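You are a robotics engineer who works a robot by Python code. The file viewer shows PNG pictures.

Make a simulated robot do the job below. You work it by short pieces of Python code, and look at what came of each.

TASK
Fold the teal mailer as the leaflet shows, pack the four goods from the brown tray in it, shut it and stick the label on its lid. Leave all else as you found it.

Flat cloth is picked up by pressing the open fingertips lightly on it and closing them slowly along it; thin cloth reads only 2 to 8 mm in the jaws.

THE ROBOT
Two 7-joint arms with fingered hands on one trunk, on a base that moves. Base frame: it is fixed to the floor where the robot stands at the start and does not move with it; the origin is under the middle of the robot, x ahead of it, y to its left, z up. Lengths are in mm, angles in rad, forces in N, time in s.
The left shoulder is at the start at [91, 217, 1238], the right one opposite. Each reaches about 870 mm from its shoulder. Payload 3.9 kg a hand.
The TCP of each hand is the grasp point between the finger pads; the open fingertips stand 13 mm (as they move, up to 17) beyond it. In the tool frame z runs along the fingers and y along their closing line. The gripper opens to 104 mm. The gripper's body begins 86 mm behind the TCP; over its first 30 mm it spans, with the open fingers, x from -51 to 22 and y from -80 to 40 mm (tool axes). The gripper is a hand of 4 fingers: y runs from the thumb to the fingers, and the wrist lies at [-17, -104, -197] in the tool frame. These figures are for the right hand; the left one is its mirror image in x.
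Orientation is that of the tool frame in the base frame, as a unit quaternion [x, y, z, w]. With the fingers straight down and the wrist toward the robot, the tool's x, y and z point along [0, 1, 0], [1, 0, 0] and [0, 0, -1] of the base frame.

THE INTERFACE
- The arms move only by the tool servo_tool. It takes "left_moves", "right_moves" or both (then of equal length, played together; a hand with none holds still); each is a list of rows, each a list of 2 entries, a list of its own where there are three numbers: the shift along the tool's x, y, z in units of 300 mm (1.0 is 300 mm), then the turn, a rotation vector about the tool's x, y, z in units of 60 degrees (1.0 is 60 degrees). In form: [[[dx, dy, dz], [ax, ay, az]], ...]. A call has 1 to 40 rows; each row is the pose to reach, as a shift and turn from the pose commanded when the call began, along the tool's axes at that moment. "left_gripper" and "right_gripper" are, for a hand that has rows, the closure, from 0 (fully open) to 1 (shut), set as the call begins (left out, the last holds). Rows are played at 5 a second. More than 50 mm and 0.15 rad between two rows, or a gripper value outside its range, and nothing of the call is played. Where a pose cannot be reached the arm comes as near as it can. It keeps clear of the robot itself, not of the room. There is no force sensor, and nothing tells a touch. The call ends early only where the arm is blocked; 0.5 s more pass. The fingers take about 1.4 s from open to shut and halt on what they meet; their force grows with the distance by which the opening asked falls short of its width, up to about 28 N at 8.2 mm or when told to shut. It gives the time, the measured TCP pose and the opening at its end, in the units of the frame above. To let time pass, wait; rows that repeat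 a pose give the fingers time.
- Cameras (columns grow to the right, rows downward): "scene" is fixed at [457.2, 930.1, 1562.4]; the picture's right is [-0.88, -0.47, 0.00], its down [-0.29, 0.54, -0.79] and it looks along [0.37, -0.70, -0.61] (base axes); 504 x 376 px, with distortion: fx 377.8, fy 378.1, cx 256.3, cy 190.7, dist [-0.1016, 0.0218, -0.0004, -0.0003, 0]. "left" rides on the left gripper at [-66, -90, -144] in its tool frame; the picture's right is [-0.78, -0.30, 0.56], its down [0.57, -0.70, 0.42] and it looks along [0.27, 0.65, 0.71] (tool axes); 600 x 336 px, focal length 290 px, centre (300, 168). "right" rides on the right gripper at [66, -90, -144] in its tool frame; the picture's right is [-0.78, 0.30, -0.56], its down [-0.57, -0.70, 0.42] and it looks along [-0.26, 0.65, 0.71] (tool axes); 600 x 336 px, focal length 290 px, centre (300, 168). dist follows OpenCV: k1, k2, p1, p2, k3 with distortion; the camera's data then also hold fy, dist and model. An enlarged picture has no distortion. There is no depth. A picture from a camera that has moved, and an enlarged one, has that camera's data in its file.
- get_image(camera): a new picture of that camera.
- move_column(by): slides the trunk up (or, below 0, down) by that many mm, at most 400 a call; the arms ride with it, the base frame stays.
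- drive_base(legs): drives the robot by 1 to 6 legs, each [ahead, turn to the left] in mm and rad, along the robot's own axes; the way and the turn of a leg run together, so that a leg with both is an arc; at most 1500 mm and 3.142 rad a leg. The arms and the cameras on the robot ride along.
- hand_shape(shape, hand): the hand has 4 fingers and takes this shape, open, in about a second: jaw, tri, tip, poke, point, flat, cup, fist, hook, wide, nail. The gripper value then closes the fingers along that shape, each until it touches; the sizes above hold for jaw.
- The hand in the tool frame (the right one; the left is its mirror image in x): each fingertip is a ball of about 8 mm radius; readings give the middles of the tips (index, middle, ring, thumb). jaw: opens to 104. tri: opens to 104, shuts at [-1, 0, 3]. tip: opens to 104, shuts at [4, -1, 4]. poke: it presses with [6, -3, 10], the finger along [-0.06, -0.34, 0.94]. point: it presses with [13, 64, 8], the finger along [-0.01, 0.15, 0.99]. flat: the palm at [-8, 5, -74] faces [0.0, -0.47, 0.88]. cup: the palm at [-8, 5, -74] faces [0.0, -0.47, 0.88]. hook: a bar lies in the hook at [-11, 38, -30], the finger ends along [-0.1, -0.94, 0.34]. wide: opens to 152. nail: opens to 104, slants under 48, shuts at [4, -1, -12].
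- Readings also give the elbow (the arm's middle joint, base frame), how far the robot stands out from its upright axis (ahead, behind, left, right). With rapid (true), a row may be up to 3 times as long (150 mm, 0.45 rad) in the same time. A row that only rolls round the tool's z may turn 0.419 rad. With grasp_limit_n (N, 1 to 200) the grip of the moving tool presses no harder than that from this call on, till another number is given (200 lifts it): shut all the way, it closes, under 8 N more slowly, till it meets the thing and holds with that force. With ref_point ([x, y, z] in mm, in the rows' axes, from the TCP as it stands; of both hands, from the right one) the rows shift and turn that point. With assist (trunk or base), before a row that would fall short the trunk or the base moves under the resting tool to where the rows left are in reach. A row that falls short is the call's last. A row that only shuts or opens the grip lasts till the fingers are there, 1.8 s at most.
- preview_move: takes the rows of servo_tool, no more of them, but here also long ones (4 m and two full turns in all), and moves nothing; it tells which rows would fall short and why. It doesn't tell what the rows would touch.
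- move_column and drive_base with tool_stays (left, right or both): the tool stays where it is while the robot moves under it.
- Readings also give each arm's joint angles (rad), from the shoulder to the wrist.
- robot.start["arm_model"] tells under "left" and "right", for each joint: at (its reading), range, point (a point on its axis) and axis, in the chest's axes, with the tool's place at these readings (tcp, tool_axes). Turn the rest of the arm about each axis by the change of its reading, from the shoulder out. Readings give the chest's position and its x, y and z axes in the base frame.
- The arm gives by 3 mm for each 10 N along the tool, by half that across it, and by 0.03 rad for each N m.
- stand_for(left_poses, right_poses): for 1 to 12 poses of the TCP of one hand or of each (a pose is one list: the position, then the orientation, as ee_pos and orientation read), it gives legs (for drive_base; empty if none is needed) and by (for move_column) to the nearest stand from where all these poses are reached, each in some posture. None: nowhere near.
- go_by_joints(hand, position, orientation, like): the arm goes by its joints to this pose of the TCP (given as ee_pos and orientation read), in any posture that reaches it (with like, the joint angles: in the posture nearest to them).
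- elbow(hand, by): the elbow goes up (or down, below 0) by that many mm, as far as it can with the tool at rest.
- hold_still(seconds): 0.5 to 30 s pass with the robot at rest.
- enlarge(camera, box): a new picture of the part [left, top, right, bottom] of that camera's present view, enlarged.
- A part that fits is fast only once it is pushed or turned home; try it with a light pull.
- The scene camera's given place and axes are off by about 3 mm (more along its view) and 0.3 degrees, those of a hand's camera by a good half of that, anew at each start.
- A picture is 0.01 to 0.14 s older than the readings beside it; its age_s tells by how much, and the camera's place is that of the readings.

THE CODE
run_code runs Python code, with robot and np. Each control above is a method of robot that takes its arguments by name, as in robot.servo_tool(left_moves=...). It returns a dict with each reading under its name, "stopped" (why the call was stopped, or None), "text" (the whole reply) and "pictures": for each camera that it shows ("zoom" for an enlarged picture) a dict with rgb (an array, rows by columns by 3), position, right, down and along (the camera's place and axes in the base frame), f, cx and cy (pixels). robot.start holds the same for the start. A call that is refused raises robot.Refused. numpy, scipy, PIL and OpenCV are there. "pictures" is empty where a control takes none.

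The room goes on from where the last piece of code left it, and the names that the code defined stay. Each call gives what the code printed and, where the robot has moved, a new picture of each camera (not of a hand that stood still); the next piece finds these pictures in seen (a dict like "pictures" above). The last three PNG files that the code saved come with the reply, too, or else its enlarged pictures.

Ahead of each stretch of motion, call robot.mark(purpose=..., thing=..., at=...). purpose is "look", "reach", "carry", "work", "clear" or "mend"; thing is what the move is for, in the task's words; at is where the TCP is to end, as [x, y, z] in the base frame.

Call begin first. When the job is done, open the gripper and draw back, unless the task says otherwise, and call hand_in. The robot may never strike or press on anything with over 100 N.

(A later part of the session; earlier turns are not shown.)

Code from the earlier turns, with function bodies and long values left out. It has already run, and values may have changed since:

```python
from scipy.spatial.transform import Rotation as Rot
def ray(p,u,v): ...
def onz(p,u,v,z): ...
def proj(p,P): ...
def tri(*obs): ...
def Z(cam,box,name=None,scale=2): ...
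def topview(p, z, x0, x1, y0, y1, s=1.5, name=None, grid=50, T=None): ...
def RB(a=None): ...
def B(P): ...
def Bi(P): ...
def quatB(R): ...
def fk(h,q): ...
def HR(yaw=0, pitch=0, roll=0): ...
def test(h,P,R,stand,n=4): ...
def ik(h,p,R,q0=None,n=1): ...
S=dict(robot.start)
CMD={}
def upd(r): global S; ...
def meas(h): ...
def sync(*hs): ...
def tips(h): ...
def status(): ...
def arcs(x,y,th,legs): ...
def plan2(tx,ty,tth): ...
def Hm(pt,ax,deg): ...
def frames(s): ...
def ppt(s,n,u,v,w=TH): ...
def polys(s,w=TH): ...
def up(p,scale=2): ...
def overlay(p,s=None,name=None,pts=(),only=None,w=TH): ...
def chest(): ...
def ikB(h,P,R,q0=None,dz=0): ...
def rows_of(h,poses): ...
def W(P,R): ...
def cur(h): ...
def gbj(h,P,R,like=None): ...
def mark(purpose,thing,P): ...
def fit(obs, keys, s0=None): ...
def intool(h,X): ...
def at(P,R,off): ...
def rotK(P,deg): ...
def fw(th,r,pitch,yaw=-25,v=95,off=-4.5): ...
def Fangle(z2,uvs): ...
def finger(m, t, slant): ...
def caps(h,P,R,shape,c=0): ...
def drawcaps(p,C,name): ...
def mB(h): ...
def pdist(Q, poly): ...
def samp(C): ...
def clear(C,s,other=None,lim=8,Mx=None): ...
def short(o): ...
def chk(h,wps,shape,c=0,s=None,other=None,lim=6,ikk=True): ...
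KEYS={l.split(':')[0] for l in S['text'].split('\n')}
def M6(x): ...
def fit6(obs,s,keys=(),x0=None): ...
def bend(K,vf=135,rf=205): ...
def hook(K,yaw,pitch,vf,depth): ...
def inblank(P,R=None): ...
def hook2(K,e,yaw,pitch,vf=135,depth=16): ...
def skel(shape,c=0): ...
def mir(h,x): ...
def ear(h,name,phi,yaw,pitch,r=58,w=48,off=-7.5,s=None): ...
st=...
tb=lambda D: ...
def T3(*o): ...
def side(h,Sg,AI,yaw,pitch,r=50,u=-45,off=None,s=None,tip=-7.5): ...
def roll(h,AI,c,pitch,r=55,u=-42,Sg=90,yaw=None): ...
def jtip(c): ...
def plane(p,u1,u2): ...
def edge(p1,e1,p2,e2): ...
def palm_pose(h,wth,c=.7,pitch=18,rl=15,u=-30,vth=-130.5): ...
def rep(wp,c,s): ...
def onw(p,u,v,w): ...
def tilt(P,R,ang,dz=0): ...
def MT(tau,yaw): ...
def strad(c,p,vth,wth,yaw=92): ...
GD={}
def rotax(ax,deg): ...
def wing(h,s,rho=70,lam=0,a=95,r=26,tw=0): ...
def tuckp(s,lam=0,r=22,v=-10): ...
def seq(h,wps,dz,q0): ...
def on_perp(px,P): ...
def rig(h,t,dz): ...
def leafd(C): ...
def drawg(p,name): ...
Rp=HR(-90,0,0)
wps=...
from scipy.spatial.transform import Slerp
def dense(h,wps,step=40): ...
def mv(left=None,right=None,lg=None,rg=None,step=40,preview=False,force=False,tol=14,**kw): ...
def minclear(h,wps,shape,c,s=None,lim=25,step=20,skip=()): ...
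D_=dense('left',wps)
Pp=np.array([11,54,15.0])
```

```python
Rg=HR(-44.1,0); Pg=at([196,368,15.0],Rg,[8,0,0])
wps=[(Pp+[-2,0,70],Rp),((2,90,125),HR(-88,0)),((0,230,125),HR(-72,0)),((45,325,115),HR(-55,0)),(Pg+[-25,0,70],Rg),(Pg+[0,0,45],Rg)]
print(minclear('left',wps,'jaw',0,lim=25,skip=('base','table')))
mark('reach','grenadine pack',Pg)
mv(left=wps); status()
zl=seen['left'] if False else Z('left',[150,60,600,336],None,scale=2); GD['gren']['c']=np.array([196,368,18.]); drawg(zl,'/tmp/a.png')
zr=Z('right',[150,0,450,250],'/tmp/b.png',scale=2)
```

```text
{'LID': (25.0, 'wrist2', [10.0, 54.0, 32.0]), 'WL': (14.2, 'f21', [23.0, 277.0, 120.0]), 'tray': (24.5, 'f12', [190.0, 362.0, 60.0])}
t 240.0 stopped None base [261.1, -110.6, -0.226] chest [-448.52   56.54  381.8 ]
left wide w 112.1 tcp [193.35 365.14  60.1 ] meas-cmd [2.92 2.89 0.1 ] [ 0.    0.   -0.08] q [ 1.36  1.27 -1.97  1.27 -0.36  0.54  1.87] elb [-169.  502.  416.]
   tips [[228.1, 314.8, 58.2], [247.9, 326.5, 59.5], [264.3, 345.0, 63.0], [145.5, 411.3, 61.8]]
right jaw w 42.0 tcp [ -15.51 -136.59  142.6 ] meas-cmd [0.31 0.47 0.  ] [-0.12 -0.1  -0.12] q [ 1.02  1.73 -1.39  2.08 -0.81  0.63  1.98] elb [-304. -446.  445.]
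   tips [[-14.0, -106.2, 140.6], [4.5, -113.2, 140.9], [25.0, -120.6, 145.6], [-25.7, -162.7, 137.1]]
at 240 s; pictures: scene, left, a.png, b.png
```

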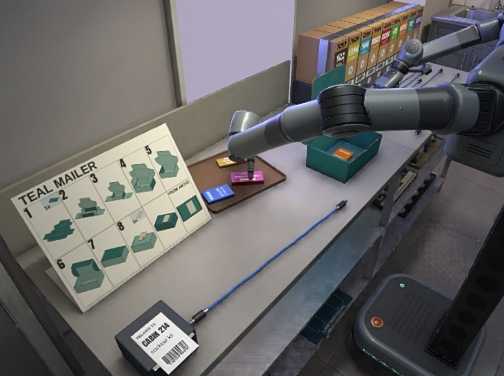

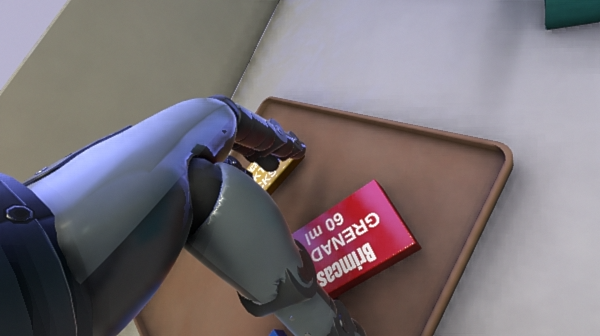

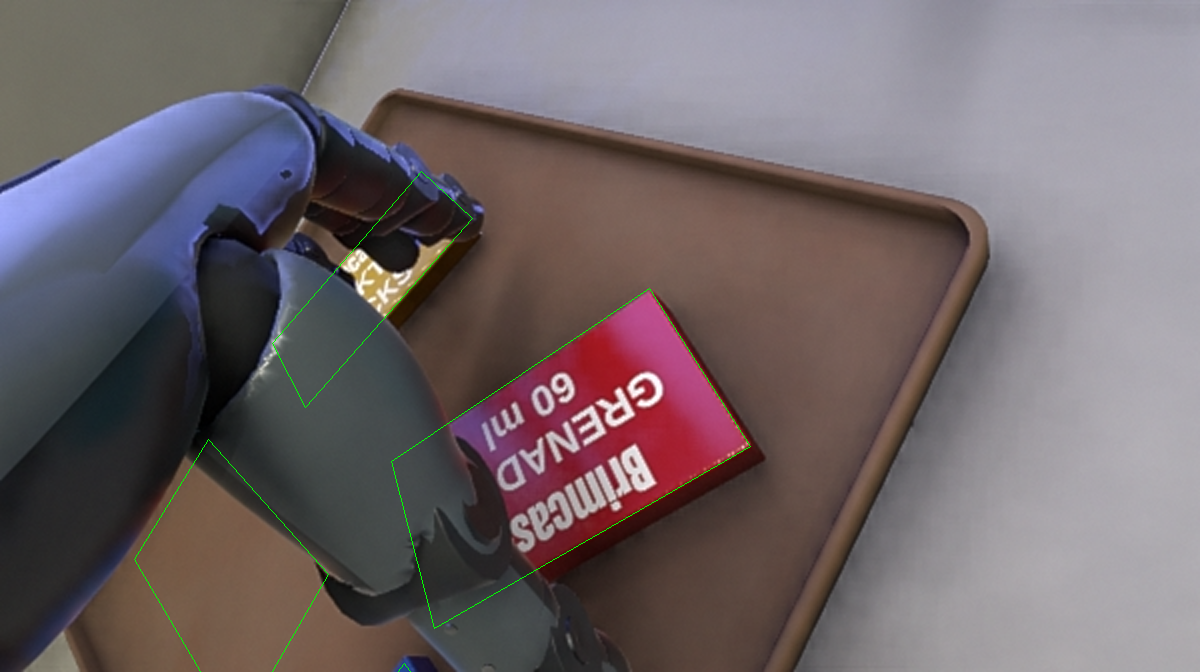

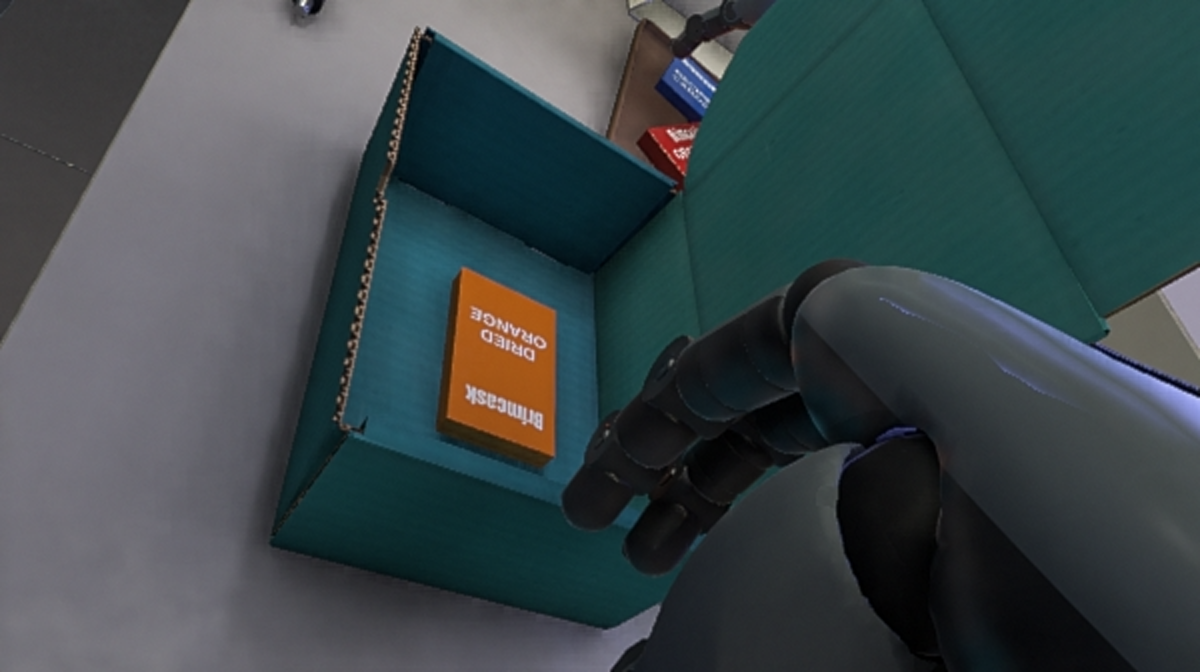

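```python
for px in [(463,267),(556,309),(555,458),(444,418)]: print(Bi(onz(zr,*px,822+14.5)))
sync('left')
Pg=at([196,368,16.0],Rg,[8,0,0])
mv(left=[(Pg+[0,0,16],Rg,2),(Pg,Rg,2)],lg=0.49); print(mB('left')[0],S['left_grip_width'],tips('left').round(1).tolist())
mv(left=[(Pg,Rg,1)],lg=0.8,grasp_limit_n=12); print(mB('left')[0],S['left_grip_width'],tips('left').round(1).tolist())
Pgm=mB('left')[0]
```

```text
[ -0.33 106.58  14.5 ]
[ 57.56 108.16  14.5 ]
[56.98  6.3  14.5 ]
[-2.21  6.11 14.5 ]
[190.07 362.8   14.4 ] 81.5 [[216.0, 323.2, 10.6], [231.9, 338.0, 11.7], [247.3, 354.6, 14.0], [149.8, 401.7, 11.9]]
[190.05 362.9   14.7 ] 48.6 [[206.3, 334.2, 10.9], [220.8, 347.8, 10.8], [234.8, 363.3, 13.5], [164.8, 387.0, 12.2]]
at 243 s; pictures: scene, left
```

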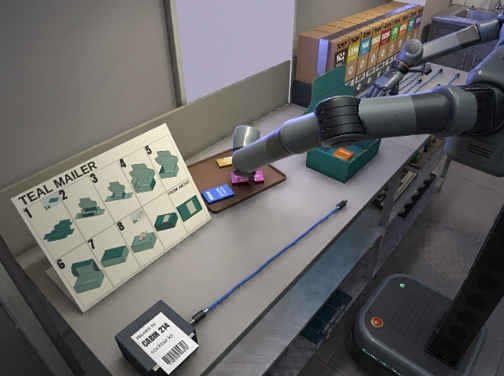

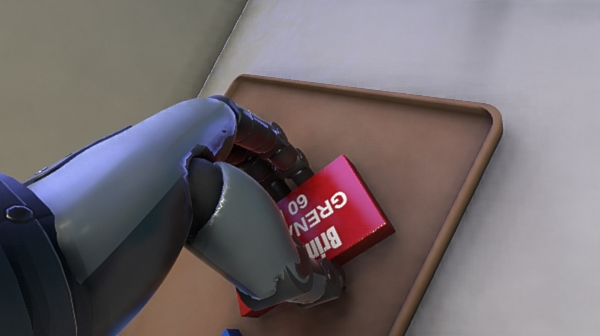

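```python
R0_=HR(0,0); Pp=np.array([24,47.5,25.2])
wps=[(Pg+[0,0,14],Rg,2),(Pg+[-25,-2,60],Rg),((55,330,115),HR(-35,0)),((10,230,125),HR(-20,0)),((14,100,125),HR(-4,0)),(Pp+[-4,6,80],R0_),(Pp+[0,0,18],R0_)]
print(minclear('left',wps,'jaw',0.5,lim=25,skip=('base','table','tray')))
if mv(left=wps,preview=True):
    mark('carry','grenadine pack',Pp)
    mv(left=wps); status()
    zr=Z('right',[150,0,450,250],'/tmp/b.png',scale=2)
```

```text
{'LID': (19.3, 'f20', [24.0, 48.0, 43.0]), 'K': (19.3, 'f20', [24.0, 48.0, 43.0])}
19 rows left hand would fall short: row 13, 14, 15, 16, 17, 18, 19 (row 13: joint 5, 7 at its end (1 is at the shoulder); short by 28.0 mm and 0.07 rad; another posture of the arm reaches the last pose; with assist the robot looks for a place from which the rows are in reach)
at 243 s; pictures: scene
```

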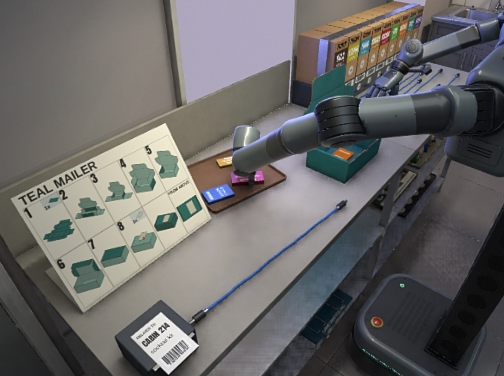

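```python
print([ (j['range']) for j in robot.start['arm_model']['left']['joints']] if isinstance(robot.start['arm_model']['left'],dict) and 'joints' in robot.start['arm_model']['left'] else robot.start['arm_model']['left'])
def carry(Pg,Rg,y0,yp,Pc,xo=8.5,pit=0):
    R=HR(yp,pit); P=at(Pc,R,[xo,0,0])
    return [(Pg+[0,0,14],Rg,2),(Pg+[-25,-2,60],Rg),((55,330,115),HR(y0*.8+yp*.2,0)),((10,230,125),HR(y0*.6+yp*.4,0)),((14,100,125),HR(y0*.3+yp*.7,0)),(P+[-4,6,80],HR(y0*.1+yp*.9,0)),(P+[0,0,18],R),(P,R)]
for yp in(0,-10,-20,-30):
    w_=carry(Pg,Rg,-44,yp,[24,56,25.2]); print(yp); mv(left=w_,preview=True)
    for dz in(0,60,120): print('  ',dz,seq('left',w_,dz,S['left_joint angles'])[3:])
```

```text
{'at': [1.62787, 0.77981, -1.40324, 1.56539, -1.98915, 1.23569, -1.91044], 'range': [[-1.15192, 2.96706], [-0.40143, 2.56563], [-2.56563, 2.56563], [0.03491, 2.51327], [-2.86234, 2.86234], [-2.00713, 2.00713], [-3.00197, 3.00197]], 'point': [[69.8, 153.7, 0.1], [90.3, 216.7, 20.8], [167.1, 253.7, 36.9], [359.6, 313.4, 72.1], [435.0, 229.1, 69.6], [492.9, 2.3, 17.7], [526.0, 2.3, -26.3]], 'axis': [[0.0, -0.9554, -0.2954], [-0.0573, -0.2949, 0.9538], [-0.8856, -0.4261, -0.1849], [0.1334, 0.1481, -0.9799], [-0.4497, 0.8902, 0.0733], [0.7528, 0.3335, 0.5675], [-0.6018, -0.0003, 0.7986]], 'slides': [False, False, False, False, False, False, False], 'tcp': [597.3, -14.5, -178.9], 'tool_axes': [[-0.0005, 1.0, 0.0], [1.0, 0.0005, 0.0], [0.0, 0.0, -1.0]]}
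0
20 rows left hand would fall short: row 14, 15, 16, 17, 18, 19, 20 (row 14: joint 5, 7 at its end (1 is at the shoulder); short by 31.0 mm and 0.052 rad; another posture of the arm reaches the last pose; with assist the robot looks for a place from which the rows are in reach)
   0 ['36.3|[2.1, 1.6, -2.6, 2.1, -1.1, 0.2, 3.0]', '0.0|[2.3, 0.8, -2.6, 2.4, 0.5, -0.7, 2.4]', '0.0|[2.2, 0.6, -2.4, 2.3, 0.7, -0.8, 2.5]', '0.0|[2.1, 0.5, -2.4, 2.2, 0.7, -0.9, 2.6]', '0.0|[2.0, 0.4, -2.4, 2.1, 0.6, -0.9, 2.6]']
   60 ['0.0|[1.8, 1.4, -2.6, 2.3, 0.1, -0.5, 1.8]', '0.0|[1.8, 0.9, -2.3, 2.3, 0.4, -0.9, 2.1]', '0.0|[1.7, 0.7, -2.2, 2.2, 0.6, -1.1, 2.2]', '0.0|[1.6, 0.6, -2.2, 2.0, 0.5, -1.1, 2.3]', '0.0|[1.6, 0.6, -2.2, 2.0, 0.5, -1.1, 2.4]']
   120 ['0.0|[1.5, 1.4, -2.3, 2.2, -0.1, -0.5, 1.9]', '0.0|[1.5, 0.9, -2.2, 2.2, 0.3, -1.0, 2.1]', '0.0|[1.5, 0.7, -2.1, 2.1, 0.4, -1.1, 2.2]', '0.0|[1.3, 0.6, -2.1, 1.9, 0.4, -1.1, 2.3]', '0.0|[1.3, 0.5, -2.1, 1.8, 0.3, -1.1, 2.3]']
-10
20 rows left hand would fall short: row 14, 15, 16, 17, 18, 19, 20 (row 14: joint 5, 7 at its end (1 is at the shoulder); short by 6.0 mm and 0.017 rad; another posture of the arm reaches the last pose; with assist the robot looks for a place from which the rows are in reach)
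   0 ['27.3|[2.1, 1.6, -2.6, 2.1, -1.2, 0.2, 3.0]', '64.9|[2.1, 1.0, -2.6, 2.1, -0.6, -0.1, 3.0]', '0.0|[2.4, 0.5, -2.6, 2.3, 0.5, -0.6, 2.6]', '0.0|[2.2, 0.4, -2.5, 2.2, 0.4, -0.7, 2.7]', '0.0|[2.1, 0.4, -2.5, 2.1, 0.4, -0.7, 2.7]']
   60 ['26.0|[1.9, 1.4, -2.6, 2.0, -1.2, 0.0, 3.0]', '0.0|[2.1, 0.8, -2.6, 2.3, 0.2, -0.7, 2.4]', '0.0|[2.0, 0.6, -2.4, 2.2, 0.4, -0.8, 2.5]', '0.0|[1.9, 0.5, -2.4, 2.0, 0.4, -0.8, 2.5]', '0.0|[1.8, 0.4, -2.4, 2.0, 0.4, -0.8, 2.6]']
   120 ['0.0|[1.5, 1.4, -2.3, 2.2, -0.1, -0.4, 1.8]', '0.0|[1.5, 0.9, -2.2, 2.2, 0.2, -0.9, 2.0]', '0.0|[1.5, 0.7, -2.1, 2.1, 0.3, -1.0, 2.1]', '0.0|[1.4, 0.6, -2.1, 1.9, 0.3, -1.0, 2.2]', '0.0|[1.3, 0.6, -2.1, 1.8, 0.2, -1.0, 2.2]']
-20
20 rows left hand would fall short: row 15, 16, 17, 18, 19, 20 (row 15: joint 5, 7 at its end (1 is at the shoulder); short by 6.0 mm and 0.017 rad; another posture of the arm reaches the last pose; with assist the robot looks for a place from which the rows are in reach)
   0 ['18.2|[2.1, 1.6, -2.6, 2.1, -1.2, 0.2, 3.0]', '50.5|[2.2, 1.0, -2.6, 2.0, -0.7, -0.0, 3.0]', '0.0|[2.3, 0.6, -2.6, 2.3, 0.3, -0.5, 2.5]', '0.0|[2.1, 0.5, -2.5, 2.1, 0.3, -0.6, 2.6]', '0.0|[2.0, 0.5, -2.5, 2.1, 0.2, -0.7, 2.6]']
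   60 ['18.1|[1.9, 1.4, -2.6, 2.0, -1.2, 0.0, 3.0]', '0.0|[2.0, 0.8, -2.6, 2.3, 0.1, -0.6, 2.3]', '0.0|[2.0, 0.6, -2.5, 2.2, 0.3, -0.7, 2.4]', '0.0|[1.8, 0.5, -2.4, 2.0, 0.2, -0.7, 2.5]', '0.0|[1.8, 0.5, -2.4, 2.0, 0.2, -0.8, 2.5]']
   120 ['0.0|[1.5, 1.4, -2.4, 2.2, -0.2, -0.3, 1.8]', '0.0|[1.6, 0.9, -2.2, 2.2, 0.1, -0.7, 2.0]', '0.0|[1.5, 0.8, -2.2, 2.1, 0.2, -0.9, 2.0]', '0.0|[1.4, 0.6, -2.2, 1.9, 0.2, -0.9, 2.1]', '0.0|[1.3, 0.6, -2.2, 1.8, 0.1, -0.9, 2.1]']
-30
20 rows left hand would fall short: row 17, 18, 19, 20 (row 17: joint 5, 7 at its end (1 is at the shoulder); short by 14.0 mm and 0.017 rad; another posture of the arm reaches the last pose; with assist the robot looks for a place from which the rows are in reach)
   0 ['9.2|[2.1, 1.5, -2.6, 2.1, -1.2, 0.2, 3.0]', '35.7|[2.2, 1.0, -2.6, 2.0, -0.7, 0.0, 3.0]', '0.0|[2.2, 0.7, -2.6, 2.2, 0.2, -0.4, 2.4]', '0.0|[2.0, 0.6, -2.5, 2.1, 0.1, -0.6, 2.5]', '0.0|[2.0, 0.6, -2.5, 2.1, 0.1, -0.6, 2.5]']
   60 ['10.2|[1.9, 1.4, -2.6, 2.0, -1.2, 0.0, 3.0]', '0.0|[2.0, 0.9, -2.6, 2.2, -0.0, -0.5, 2.3]', '0.0|[2.0, 0.7, -2.5, 2.2, 0.1, -0.6, 2.3]', '0.0|[1.8, 0.6, -2.4, 2.0, 0.1, -0.6, 2.4]', '0.0|[1.7, 0.6, -2.4, 2.0, 0.0, -0.6, 2.4]']
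   120 ['0.0|[1.5, 1.4, -2.3, 2.1, -0.2, -0.3, 1.8]', '0.0|[1.6, 1.0, -2.2, 2.1, 0.1, -0.6, 1.9]', '0.0|[1.5, 0.8, -2.2, 2.1, 0.2, -0.7, 1.9]', '0.0|[1.4, 0.7, -2.2, 1.9, 0.1, -0.7, 2.0]', '0.0|[1.3, 0.7, -2.2, 1.8, 0.0, -0.7, 2.0]']
at 243 s; pictures: scene
```

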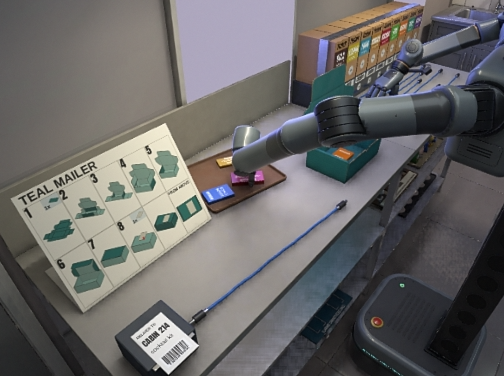

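```python
for dz in (0,60,80,100,120):
    print(dz,[ (k,ikB('left',at([*GD[k]['c'][:2],15],HR(GD[k]['yaw']),[8,0,0]),HR(GD[k]['yaw']),S['left_joint angles'],dz)[:2][0],ikB('left',at([*GD[k]['c'][:2],15],HR(GD[k]['yaw']),[8,0,0]),HR(GD[k]['yaw']),S['left_joint angles'],dz)[1][3].round(2)) for k in('cards','picks')])
def carry2(Pg,Rg,ys,Pc,xo=8.5,ps=(0,0,0,0),hs=(115,125,125)):
    R=HR(0,0); P=at(Pc,R,[xo,0,0])
    return [(Pg+[0,0,14],Rg,2),(Pg+[-25,-2,60],HR(ys[0],ps[0])),((50,325,hs[0]),HR(ys[1],ps[1])),((10,230,hs[1]),HR(ys[2],ps[2])),((14,100,hs[2]),HR(ys[3],ps[3])),(P+[-4,6,80],R),(P+[0,0,18],R),(P,R)]
for ys,ps in(((-30,0,0,0),(0,0,0,0)),((-25,10,15,5),(0,0,0,0)),((-35,-10,0,0),(0,-15,-15,-5)),((-35,-10,0,0),(0,15,15,5))):
    w_=carry2(Pg,Rg,ys,[24,56,25.2],ps=ps); print(ys,ps); mv(left=w_,preview=True)
```

```text
0 [('cards', 0.0, np.float64(1.1)), ('picks', 0.0, np.float64(0.74))]
60 [('cards', 0.0, np.float64(0.95)), ('picks', 0.0, np.float64(0.47))]
80 [('cards', 0.0, np.float64(0.88)), ('picks', 0.0, np.float64(0.31))]
100 [('cards', 0.0, np.float64(0.8)), ('picks', 4.1, np.float64(0.31))]
120 [('cards', 0.0, np.float64(0.7)), ('picks', 10.8, np.float64(0.32))]
(-30, 0, 0, 0) (0, 0, 0, 0)
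20 rows left hand would fall short: row 9, 10, 11, 12, 13, 14, 15, 16, 17, 18, 19, 20 (row 9: joint 5, 7 at its end (1 is at the shoulder); short by 8.0 mm and 0.0 rad; another posture of the arm reaches the last pose; with assist the robot looks for a place from which the rows are in reach)
(-25, 10, 15, 5) (0, 0, 0, 0)
22 rows left hand would fall short: row 10, 11, 12, 13, 14, 15, 16, 17, 18, 19, 20, 21, 22 (row 10: joint 5, 7 at its end (1 is at the shoulder); short by 26.0 mm and 0.122 rad; another posture of the arm reaches the last pose; with assist the robot looks for a place from which the rows are in reach)
(-35, -10, 0, 0) (0, -15, -15, -5)
20 rows left hand would fall short: row 10, 11, 12, 13, 14, 15, 16, 17, 18, 19, 20 (row 10: joint 5, 6, 7 at its end (1 is at the shoulder); short by 23.0 mm and 0.035 rad; another posture of the arm reaches the last pose; with assist the robot looks for a place from which the rows are in reach)
(-35, -10, 0, 0) (0, 15, 15, 5)
20 rows left hand would fall short: row 11, 12, 13, 14 (row 11: joint 3, 4 at its end (1 is at the shoulder); short by 28.0 mm and 0.052 rad; another posture of the arm reaches the last pose; with assist the robot looks for a place from which the rows are in reach)
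at 243 s; pictures: scene
```

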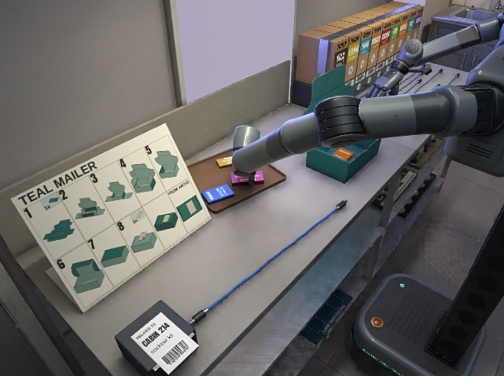

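```python
mark('carry','grenadine pack',Pp)
upd(robot.move_column(by=115)); sync(); status()
def carry3(Pc,y0,xo=8.5,pre=None):
    R=HR(0,0); P=at(Pc,R,[xo,0,0])
    return (pre or [])+[((60,325,120),HR(y0*.75,0)),((12,230,120),HR(y0*.5,0)),((14,105,max(120,Pc[2]+90)),HR(y0*.15,0)),(P+[-4,6,75],R),(P+[0,0,18],R)],P
wps,Pp=carry3([24,56,25.2],-44)
print(minclear('left',wps,'jaw',0.5,lim=25,skip=('base','table','tray')))
mv(left=wps+[(Pp,R0_)],preview=True)
```

```text
t 244.8 stopped None base [261.1, -110.6, -0.226] chest [-446.53   57.78  496.7 ]
left wide w 48.3 tcp [190.69 363.75 131.1 ] meas-cmd [0. 0. 0.] [0. 0. 0.] q [ 1.25  1.22 -1.94  1.23 -0.29  0.48  1.77] elb [-163.  496.  506.]
   tips [[205.8, 335.2, 127.2], [221.4, 348.6, 127.2], [235.4, 364.1, 129.9], [165.5, 387.9, 128.6]]
right jaw w 42.0 tcp [ -15.16 -136.31  256.7 ] meas-cmd [0. 0. 0.] [0. 0. 0.] q [ 0.98  1.72 -1.35  2.08 -0.82  0.63  1.99] elb [-306. -443.  556.]
   tips [[-13.7, -105.9, 254.7], [4.8, -112.9, 254.9], [25.4, -120.2, 259.6], [-25.3, -162.4, 251.2]]
{'SL': (24.3, 'f12', [13.0, 176.0, 120.0]), 'AL': (24.3, 'f12', [13.0, 176.0, 120.0]), 'IL': (24.5, 'f12', [13.0, 159.0, 120.0]), 'LID': (19.3, 'f20', [24.0, 48.0, 43.0]), 'K': (19.3, 'f20', [24.0, 48.0, 43.0])}
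16 rows every row is in reach
at 245 s; pictures: scene, right, left
```

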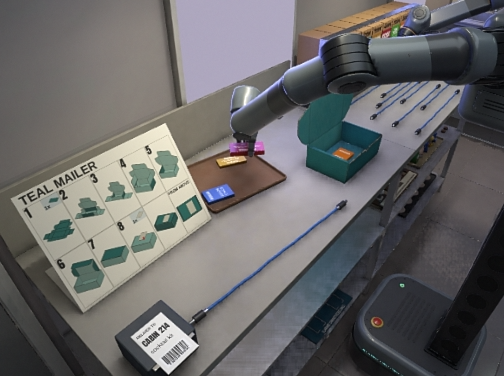

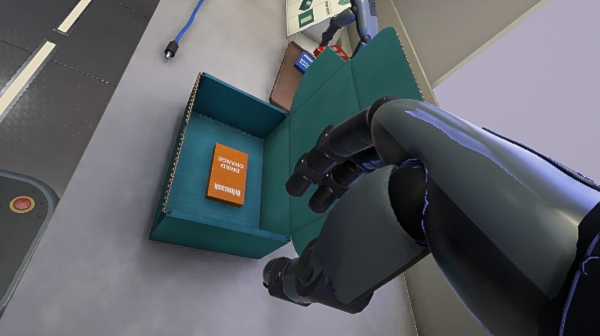

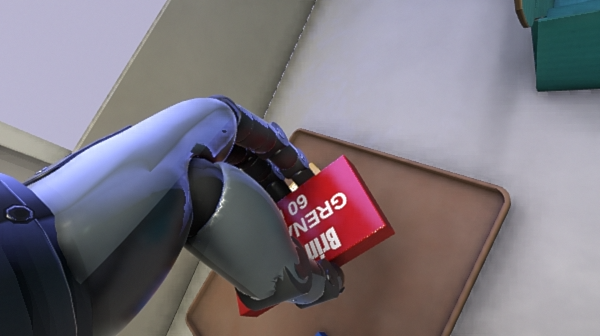

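```python
mv(left=wps); status()
zr=Z('right',[130,50,380,270],'/tmp/b.png',scale=2)
```

```text
t 248.3 stopped None base [261.1, -110.6, -0.226] chest [-447.41   57.59  494.3 ]
left wide w 48.0 tcp [24.59 46.08 41.6 ] meas-cmd [ 0.59 -1.42 -1.6 ] [-0.07 -0.09  0.08] q [ 1.28  0.58 -2.02  1.89  0.34 -1.17  2.19] elb [-87. 352. 437.]
   tips [[55.3, 36.1, 37.9], [57.2, 56.6, 37.8], [56.4, 77.5, 40.6], [-10.3, 45.8, 38.9]]
right jaw w 42.0 tcp [ -14.62 -135.99  257.4 ] meas-cmd [0.54 0.32 0.7 ] [-0.01 -0.11 -0.  ] q [ 0.99  1.73 -1.35  2.08 -0.82  0.64  1.99] elb [-304. -444.  556.]
   tips [[-13.1, -105.6, 255.4], [5.4, -112.6, 255.7], [25.9, -119.9, 260.4], [-24.8, -162.1, 251.9]]
at 248 s; pictures: scene, left, b.png
```

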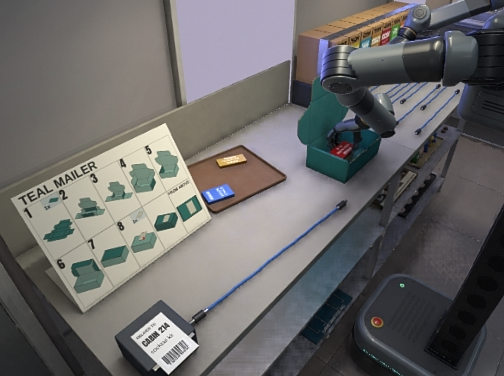

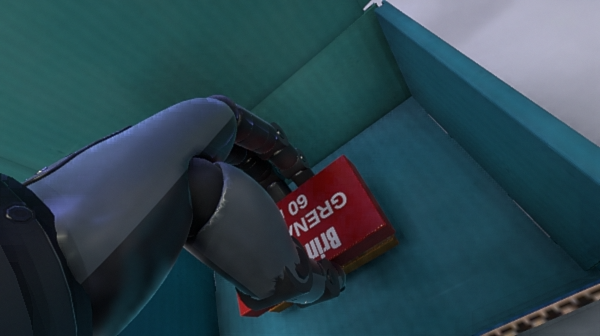

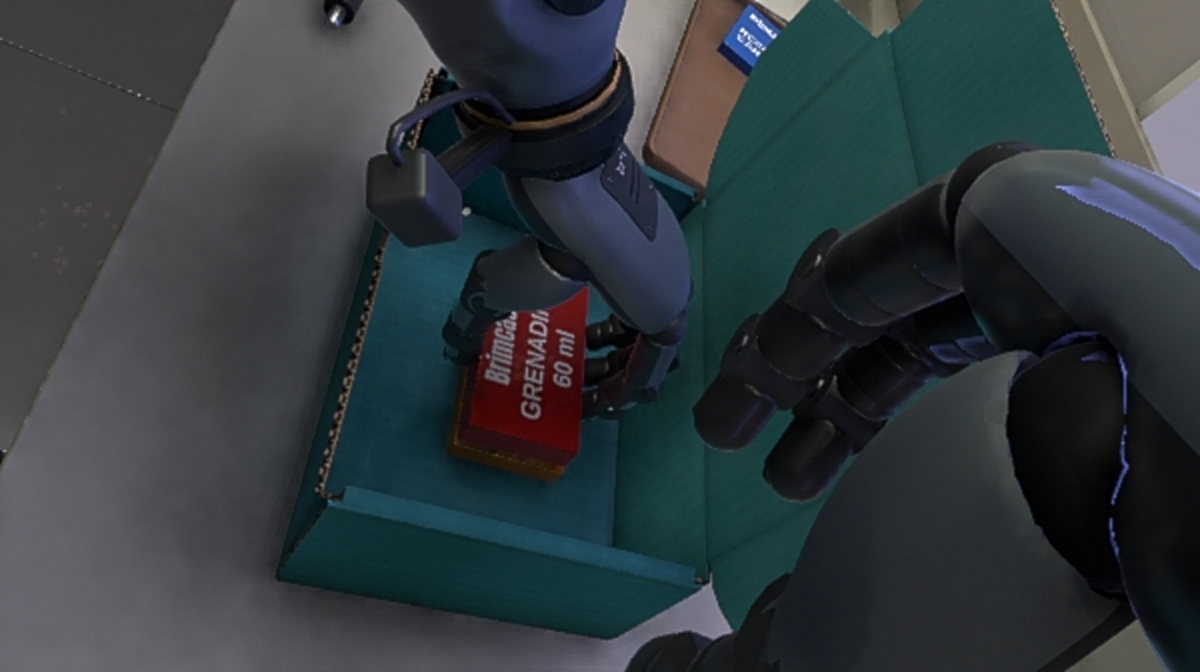

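```python
Pp=np.array([24,48.5,26.3])
mv(left=[(Pp+[0,0,5],R0_,1),(Pp,R0_,1)]); print(mB('left')[0])
mark('clear','grenadine pack',Pp+[0,0,100])
mv(left=[(Pp,R0_,1)],lg=0.53); print(S['left_grip_width'],mB('left')[0])
zs=Z('scene',[190,150,270,210],'/tmp/a.png',scale=2); drawg(zs,'/tmp/a.png')
Rc=HR(-21,0); Pg=at([210.5,488.4,15.2],Rc,[8,0,0])
print(leafd(caps('left',Pg,Rc,'jaw',.3)))
```

```text
[24.39 46.04 27.7 ]
72.5 [24.41 45.94 25.  ]
(48, 'palm')
at 250 s; pictures: scene, left, a.png
```

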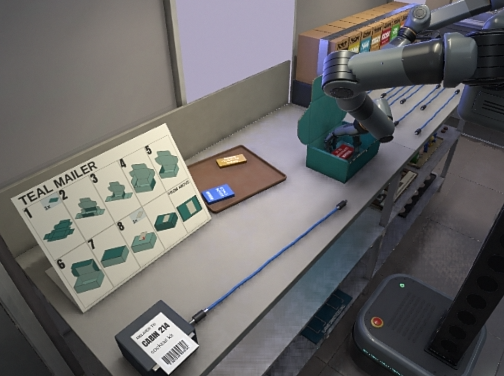

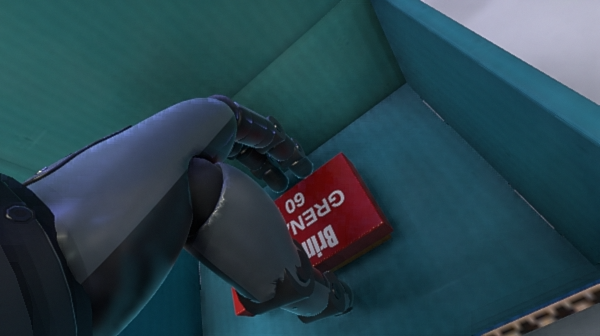

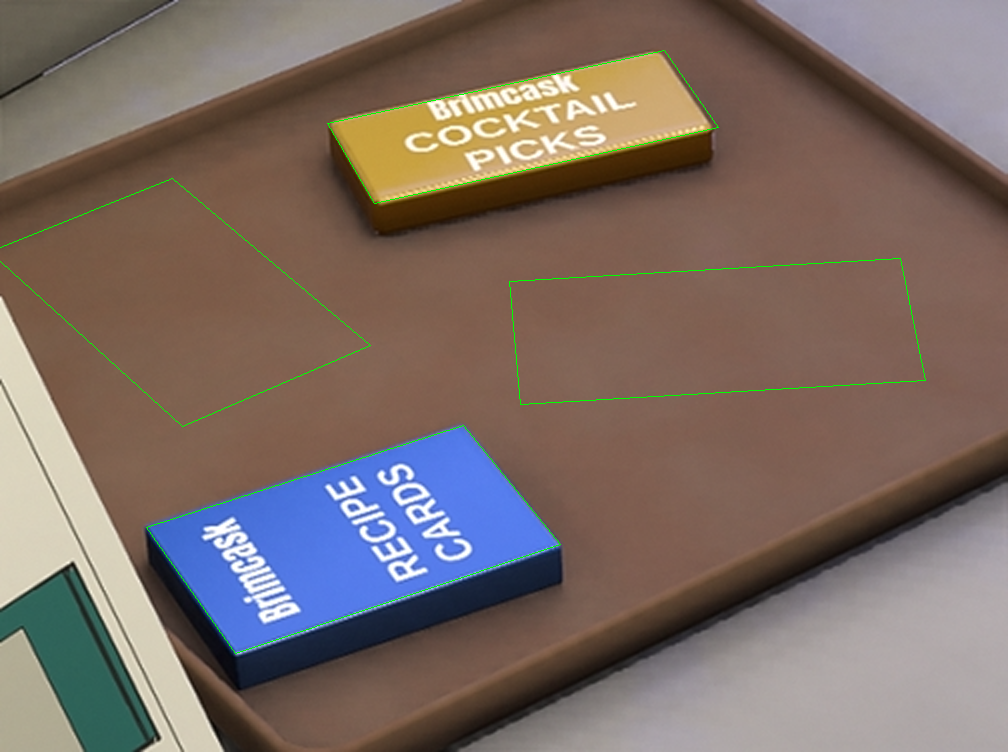

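```python
for px in [(400,722),(700,575),(1000,430)]:
    P=Bi(onz(zs,*px,822+15)); print(P,(P-Pg)@Rc)
wps=[(Pp+[-3,0,60],R0_),((14,90,125),HR(-5,0)),((12,230,120),HR(-18,0)),((65,350,110),HR(-24,0)),(Pg+[-30,-25,65],Rc),(Pg+[0,0,30],Rc)]
print(minclear('left',wps,'jaw',0.3,lim=25,skip=('base','table','tray')))
if mv(left=wps+[(Pg,Rc)],preview=True):
    mark('reach','recipe cards',Pg)
    mv(left=wps); status()
    zl=Z('left',[150,60,600,336],None,scale=2); drawg(zl,'/tmp/a.png')
    zr=Z('right',[130,50,380,270],'/tmp/b.png',scale=2)
```

```text
[151.14 531.71  15.  ] [ 27.17 -70.94   0.2 ]
[133.61 444.49  15.  ] [-60.55 -56.05   0.2 ]
[114.12 350.82  15.  ] [-154.99  -40.68    0.2 ]
{'K': (16.0, 'f11', [23.0, 49.0, 41.0]), 'LID': (18.7, 'f20', [23.0, 49.0, 41.0]), 'WL': (24.8, 'f21', [12.0, 212.0, 121.0])}
19 rows every row is in reach
t 254.6 stopped None base [261.1, -110.6, -0.226] chest [-447.5    57.06  492.3 ]
left wide w 72.4 tcp [207.01 479.85  44.7 ] meas-cmd [-0.62 -1.08 -0.5 ] [ 0.14 -0.34 -0.03] q [ 1.04  1.1  -1.95  0.95  0.12  0.35  1.63] elb [-168.  489.  443.]
   tips [[243.1, 453.9, 41.1], [252.3, 474.9, 41.4], [260.3, 494.5, 43.8], [165.0, 495.8, 41.6]]
right jaw w 42.0 tcp [ -14.49 -136.57  258.9 ] meas-cmd [ 0.67 -0.27  2.2 ] [-0.01 -0.11 -0.  ] q [ 0.99  1.73 -1.35  2.08 -0.82  0.64  2.  ] elb [-311. -446.  555.]
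   tips [[-13.0, -106.2, 256.9], [5.5, -113.1, 257.2], [26.0, -120.5, 261.9], [-24.6, -162.7, 253.4]]
at 255 s; pictures: scene, left, a.png, b.png
```

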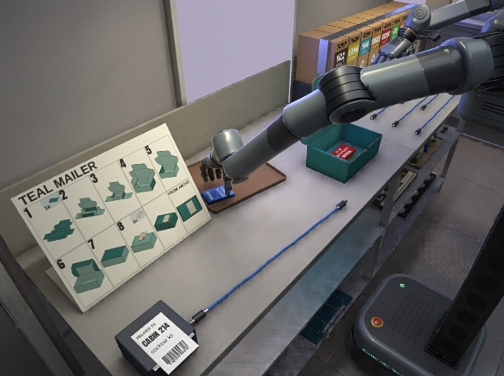

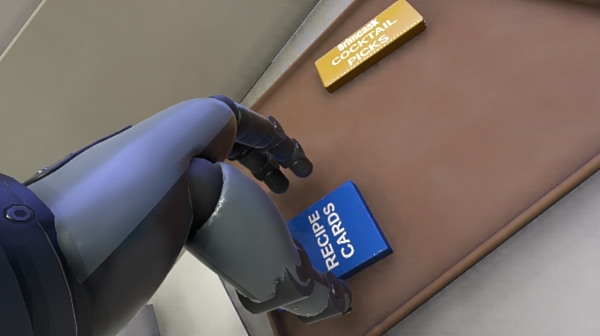

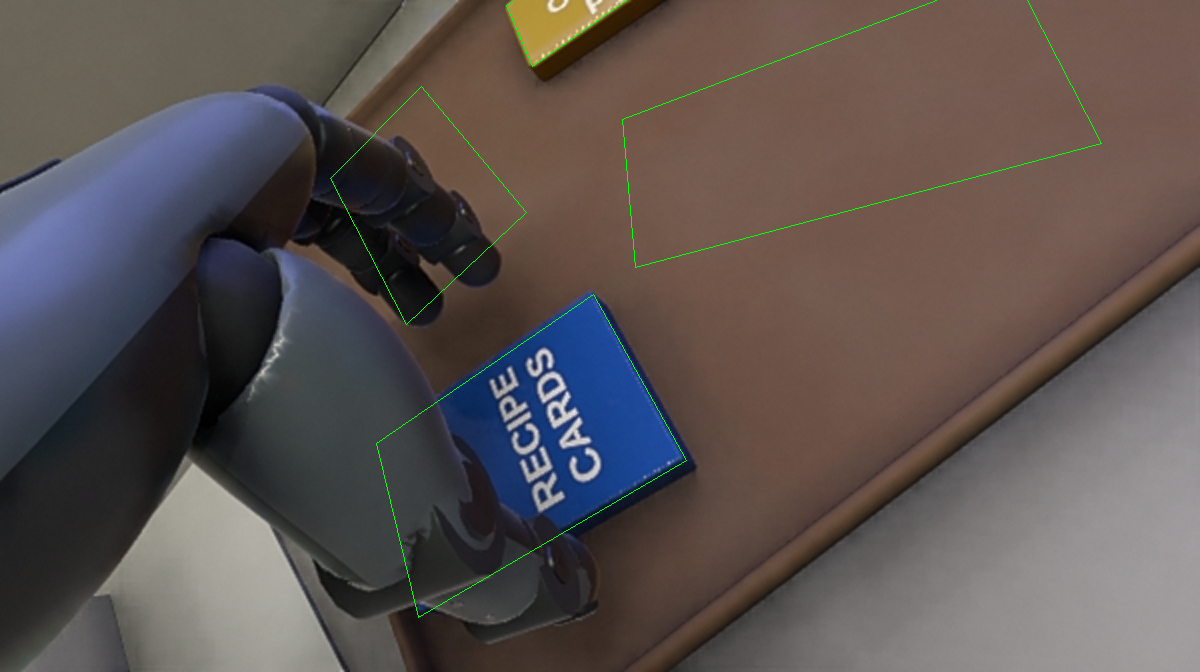

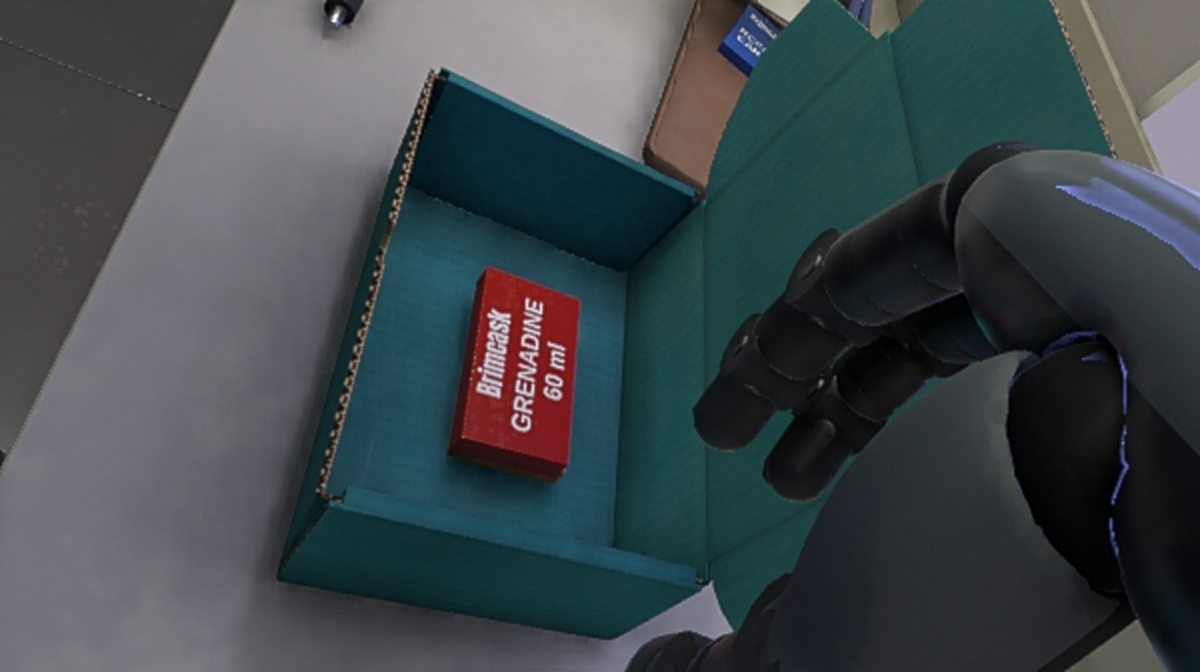

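```python
Pg2=Pg+[1.2,1,0.3]
mv(left=[(Pg2+[0,0,8],Rc,1),(Pg2,Rc,1)]); print(mB('left')[0],S['left_grip_width'],tips('left').round(1).tolist())
mv(left=[(Pg2,Rc,1)],lg=0.8,grasp_limit_n=12); print(mB('left')[0],S['left_grip_width'],tips('left').round(1).tolist())
Pgm=mB('left')[0]
pre=[(Pg2+[0,0,14],Rc,2),(Pg2+[-30,-25,65],Rc)]
wps,Pp=carry3([24,56,Pgm[2]-4+28.4],-30,pre=pre); wps[2]=((65,345,115),HR(-24,0))
print(minclear('left',wps,'jaw',0.5,lim=25,skip=('base','table','tray')))
mv(left=wps+[(Pp,R0_)],preview=True)
```

```text
[208.95 480.37  14.9 ] 72.4 [[245.0, 454.4, 11.4], [254.2, 475.4, 11.6], [262.3, 495.0, 14.0], [167.0, 496.3, 11.8]]
[208.94 480.88  15.1 ] 53.5 [[235.6, 460.2, 11.4], [244.1, 478.6, 11.0], [251.0, 499.2, 15.4], [173.9, 494.5, 11.6]]
{'LID': (20.1, 'f20', [24.0, 48.0, 58.0]), 'K': (22.6, 'f00', [24.0, 48.0, 58.0])}
22 rows every row is in reach
at 256 s; pictures: scene, left
```

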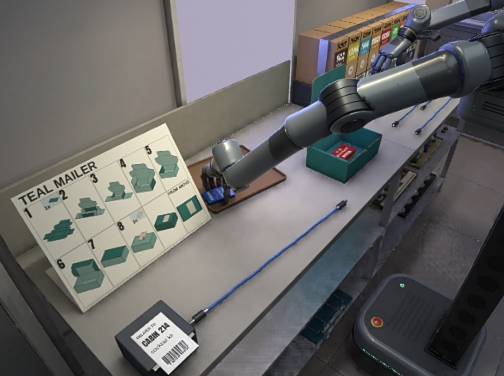

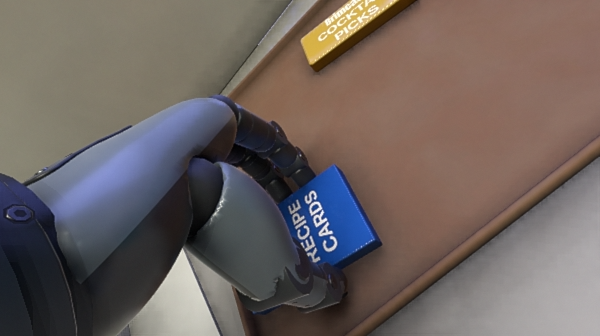

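```python
mark('carry','recipe cards',Pp)
mv(left=wps); status()
zr=Z('right',[130,50,380,270],'/tmp/b.png',scale=2)
```

```text
t 261.1 stopped None base [261.1, -110.6, -0.226] chest [-446.82   57.21  490.  ]
left wide w 51.7 tcp [26.31 45.22 55.4 ] meas-cmd [ 2.31 -2.28 -2.1 ] [-0.07 -0.09  0.17] q [ 1.27  0.62 -1.97  1.93  0.36 -1.2   2.13] elb [-83. 360. 433.]
   tips [[58.6, 35.6, 51.7], [59.9, 55.8, 51.1], [59.8, 76.8, 55.4], [-9.8, 45.5, 53.3]]
right jaw w 42.0 tcp [ -13.98 -136.57  258.9 ] meas-cmd [ 1.18 -0.26  2.2 ] [-0.01 -0.11 -0.  ] q [ 0.98  1.73 -1.33  2.08 -0.82  0.65  2.  ] elb [-305. -446.  551.]
   tips [[-12.5, -106.2, 256.9], [6.0, -113.1, 257.2], [26.5, -120.5, 261.9], [-24.1, -162.7, 253.4]]
at 261 s; pictures: scene, left, b.png
```

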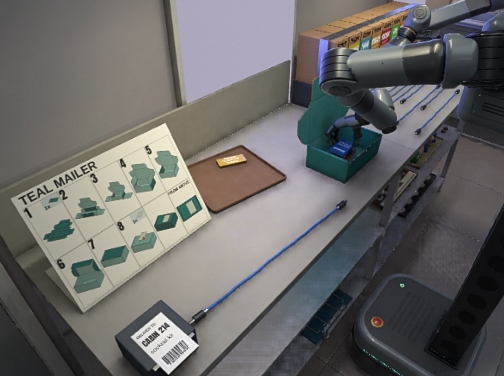

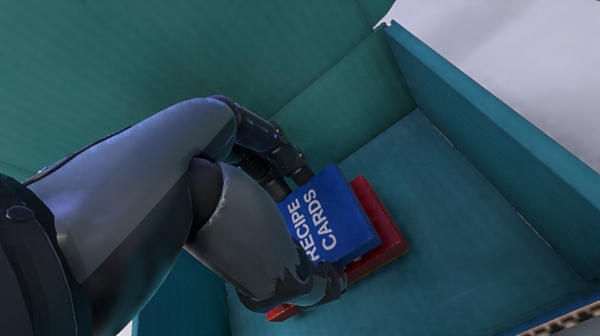

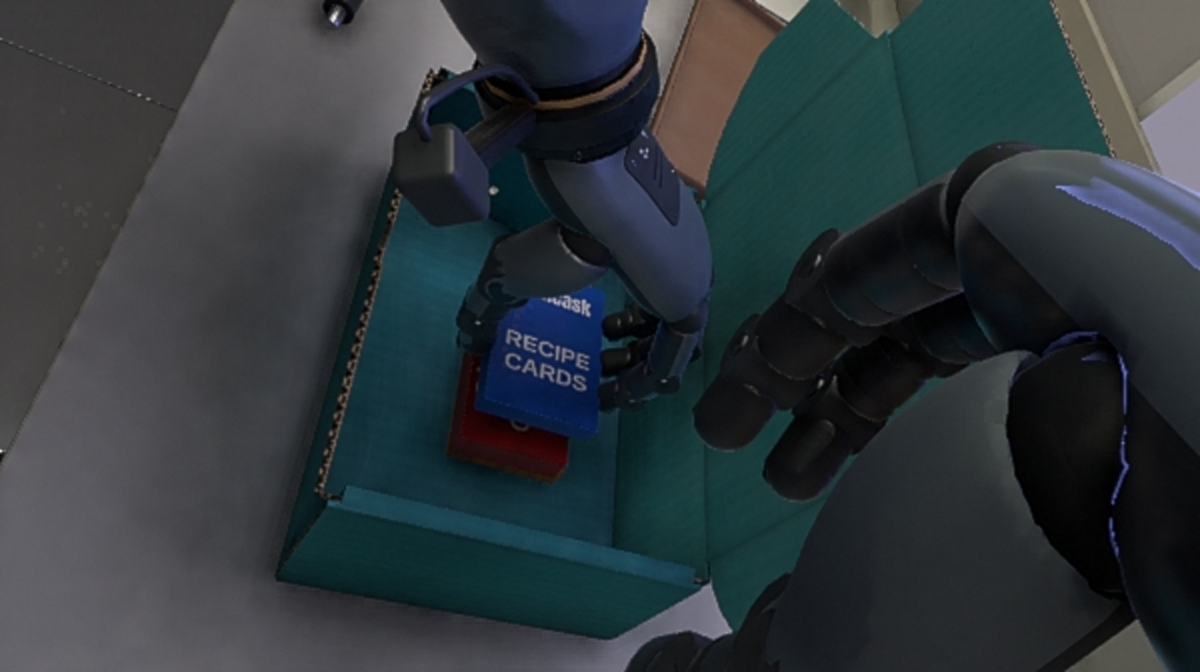

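```python
Pp=np.array([22.3,48.5,41.3])
mv(left=[(Pp+[0,0,5],R0_,1),(Pp,R0_,1)]); print(mB('left')[0])
mark('clear','recipe cards',Pp+[0,0,100])
mv(left=[(Pp,R0_,1)],lg=0.55); print(S['left_grip_width'],mB('left')[0])
for pit in(0,2,4):
    Rk=HR(-27.8,pit); Pg=at([304,326.5,15.0],Rk,[8,0,0])
    wps=[(Pp+[-3,0,55],R0_),((14,90,128),HR(-5,0)),((12,230,122),HR(-18,0)),((70,315,110),HR(-24,0)),((200,325,80),Rk),(Pg+[-8,0,45],Rk),(Pg+[0,0,28],Rk)]
    print(pit); mv(left=wps+[(Pg,Rk)],preview=True)
print(minclear('left',wps,'jaw',0.33,lim=25,skip=('base','table','tray')))
```

```text
[24.11 45.46 41.6 ]
67.0 [24.52 46.37 39.1 ]
0
20 rows left hand would fall short: row 20 (row 20: joint 3 at its end (1 is at the shoulder); short by 17.0 mm and 0.0 rad; the last pose is in reach with the trunk moved by -150.0 mm; with assist the robot looks for a place from which the rows are in reach)
2
20 rows every row is in reach
4
20 rows every row is in reach
{'K': (20.2, 'f11', [21.0, 48.0, 60.0]), 'LID': (21.1, 'f21', [21.0, 48.0, 60.0]), 'WL': (15.4, 'f00', [41.0, 272.0, 116.0])}
at 263 s; pictures: scene, left
```

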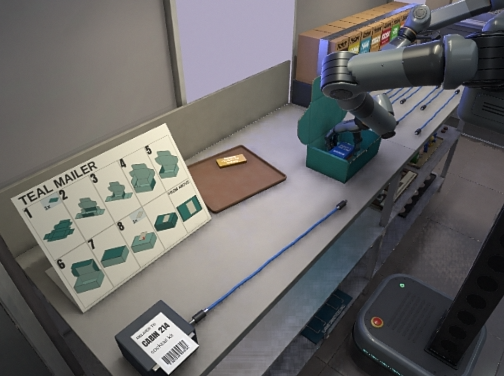

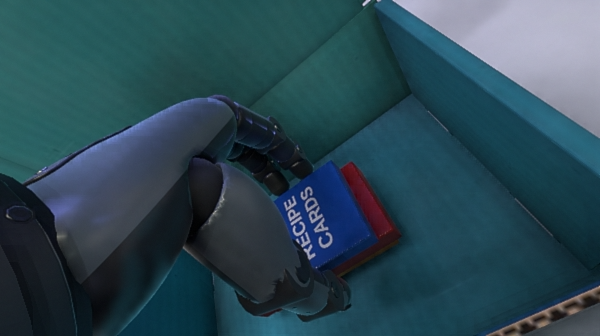

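```python
Rk=HR(-27.8,3); Pg=at([304,326.5,14.8],Rk,[8,0,0])
wps=[(Pp+[-3,0,55],R0_),((14,90,128),HR(-5,0)),((10,235,122),HR(-18,0)),((65,325,110),HR(-24,0)),((200,330,80),Rk),(Pg+[-8,0,45],Rk),(Pg+[0,0,28],Rk)]
print(minclear('left',wps,'jaw',0.33,lim=25,skip=('base','table','tray')))
mark('reach','cocktail picks',Pg)
mv(left=wps); status()
zl=Z('left',[150,60,600,336],None,scale=2); drawg(zl,'/tmp/a.png')
zr=Z('right',[130,50,380,270],'/tmp/b.png',scale=2)
```

```text
{'K': (20.2, 'f11', [21.0, 48.0, 60.0]), 'LID': (21.1, 'f21', [21.0, 48.0, 60.0]), 'WL': (22.3, 'f00', [38.0, 280.0, 116.0])}
t 267.3 stopped None base [261.1, -110.6, -0.226] chest [-447.11   57.15  492.1 ]
left wide w 66.9 tcp [300.2  317.58  42.7 ] meas-cmd [-0.07 -1.84 -0.1 ] [-0.1   0.08 -0.05] q [ 1.15  0.59 -2.19  0.47  0.29  0.45  1.75] elb [-103.  370.  391.]
   tips [[332.6, 288.2, 40.9], [342.2, 307.5, 40.5], [352.3, 327.6, 43.3], [262.1, 337.1, 37.4]]
right jaw w 42.0 tcp [ -14.37 -135.73  257.3 ] meas-cmd [0.8  0.58 0.6 ] [-0.11  0.01 -0.  ] q [ 0.98  1.73 -1.33  2.08 -0.83  0.65  2.  ] elb [-305. -448.  552.]
   tips [[-12.9, -105.3, 255.2], [5.6, -112.3, 255.5], [26.2, -119.7, 260.2], [-24.5, -161.9, 251.9]]
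at 267 s; pictures: scene, left, a.png, b.png
```

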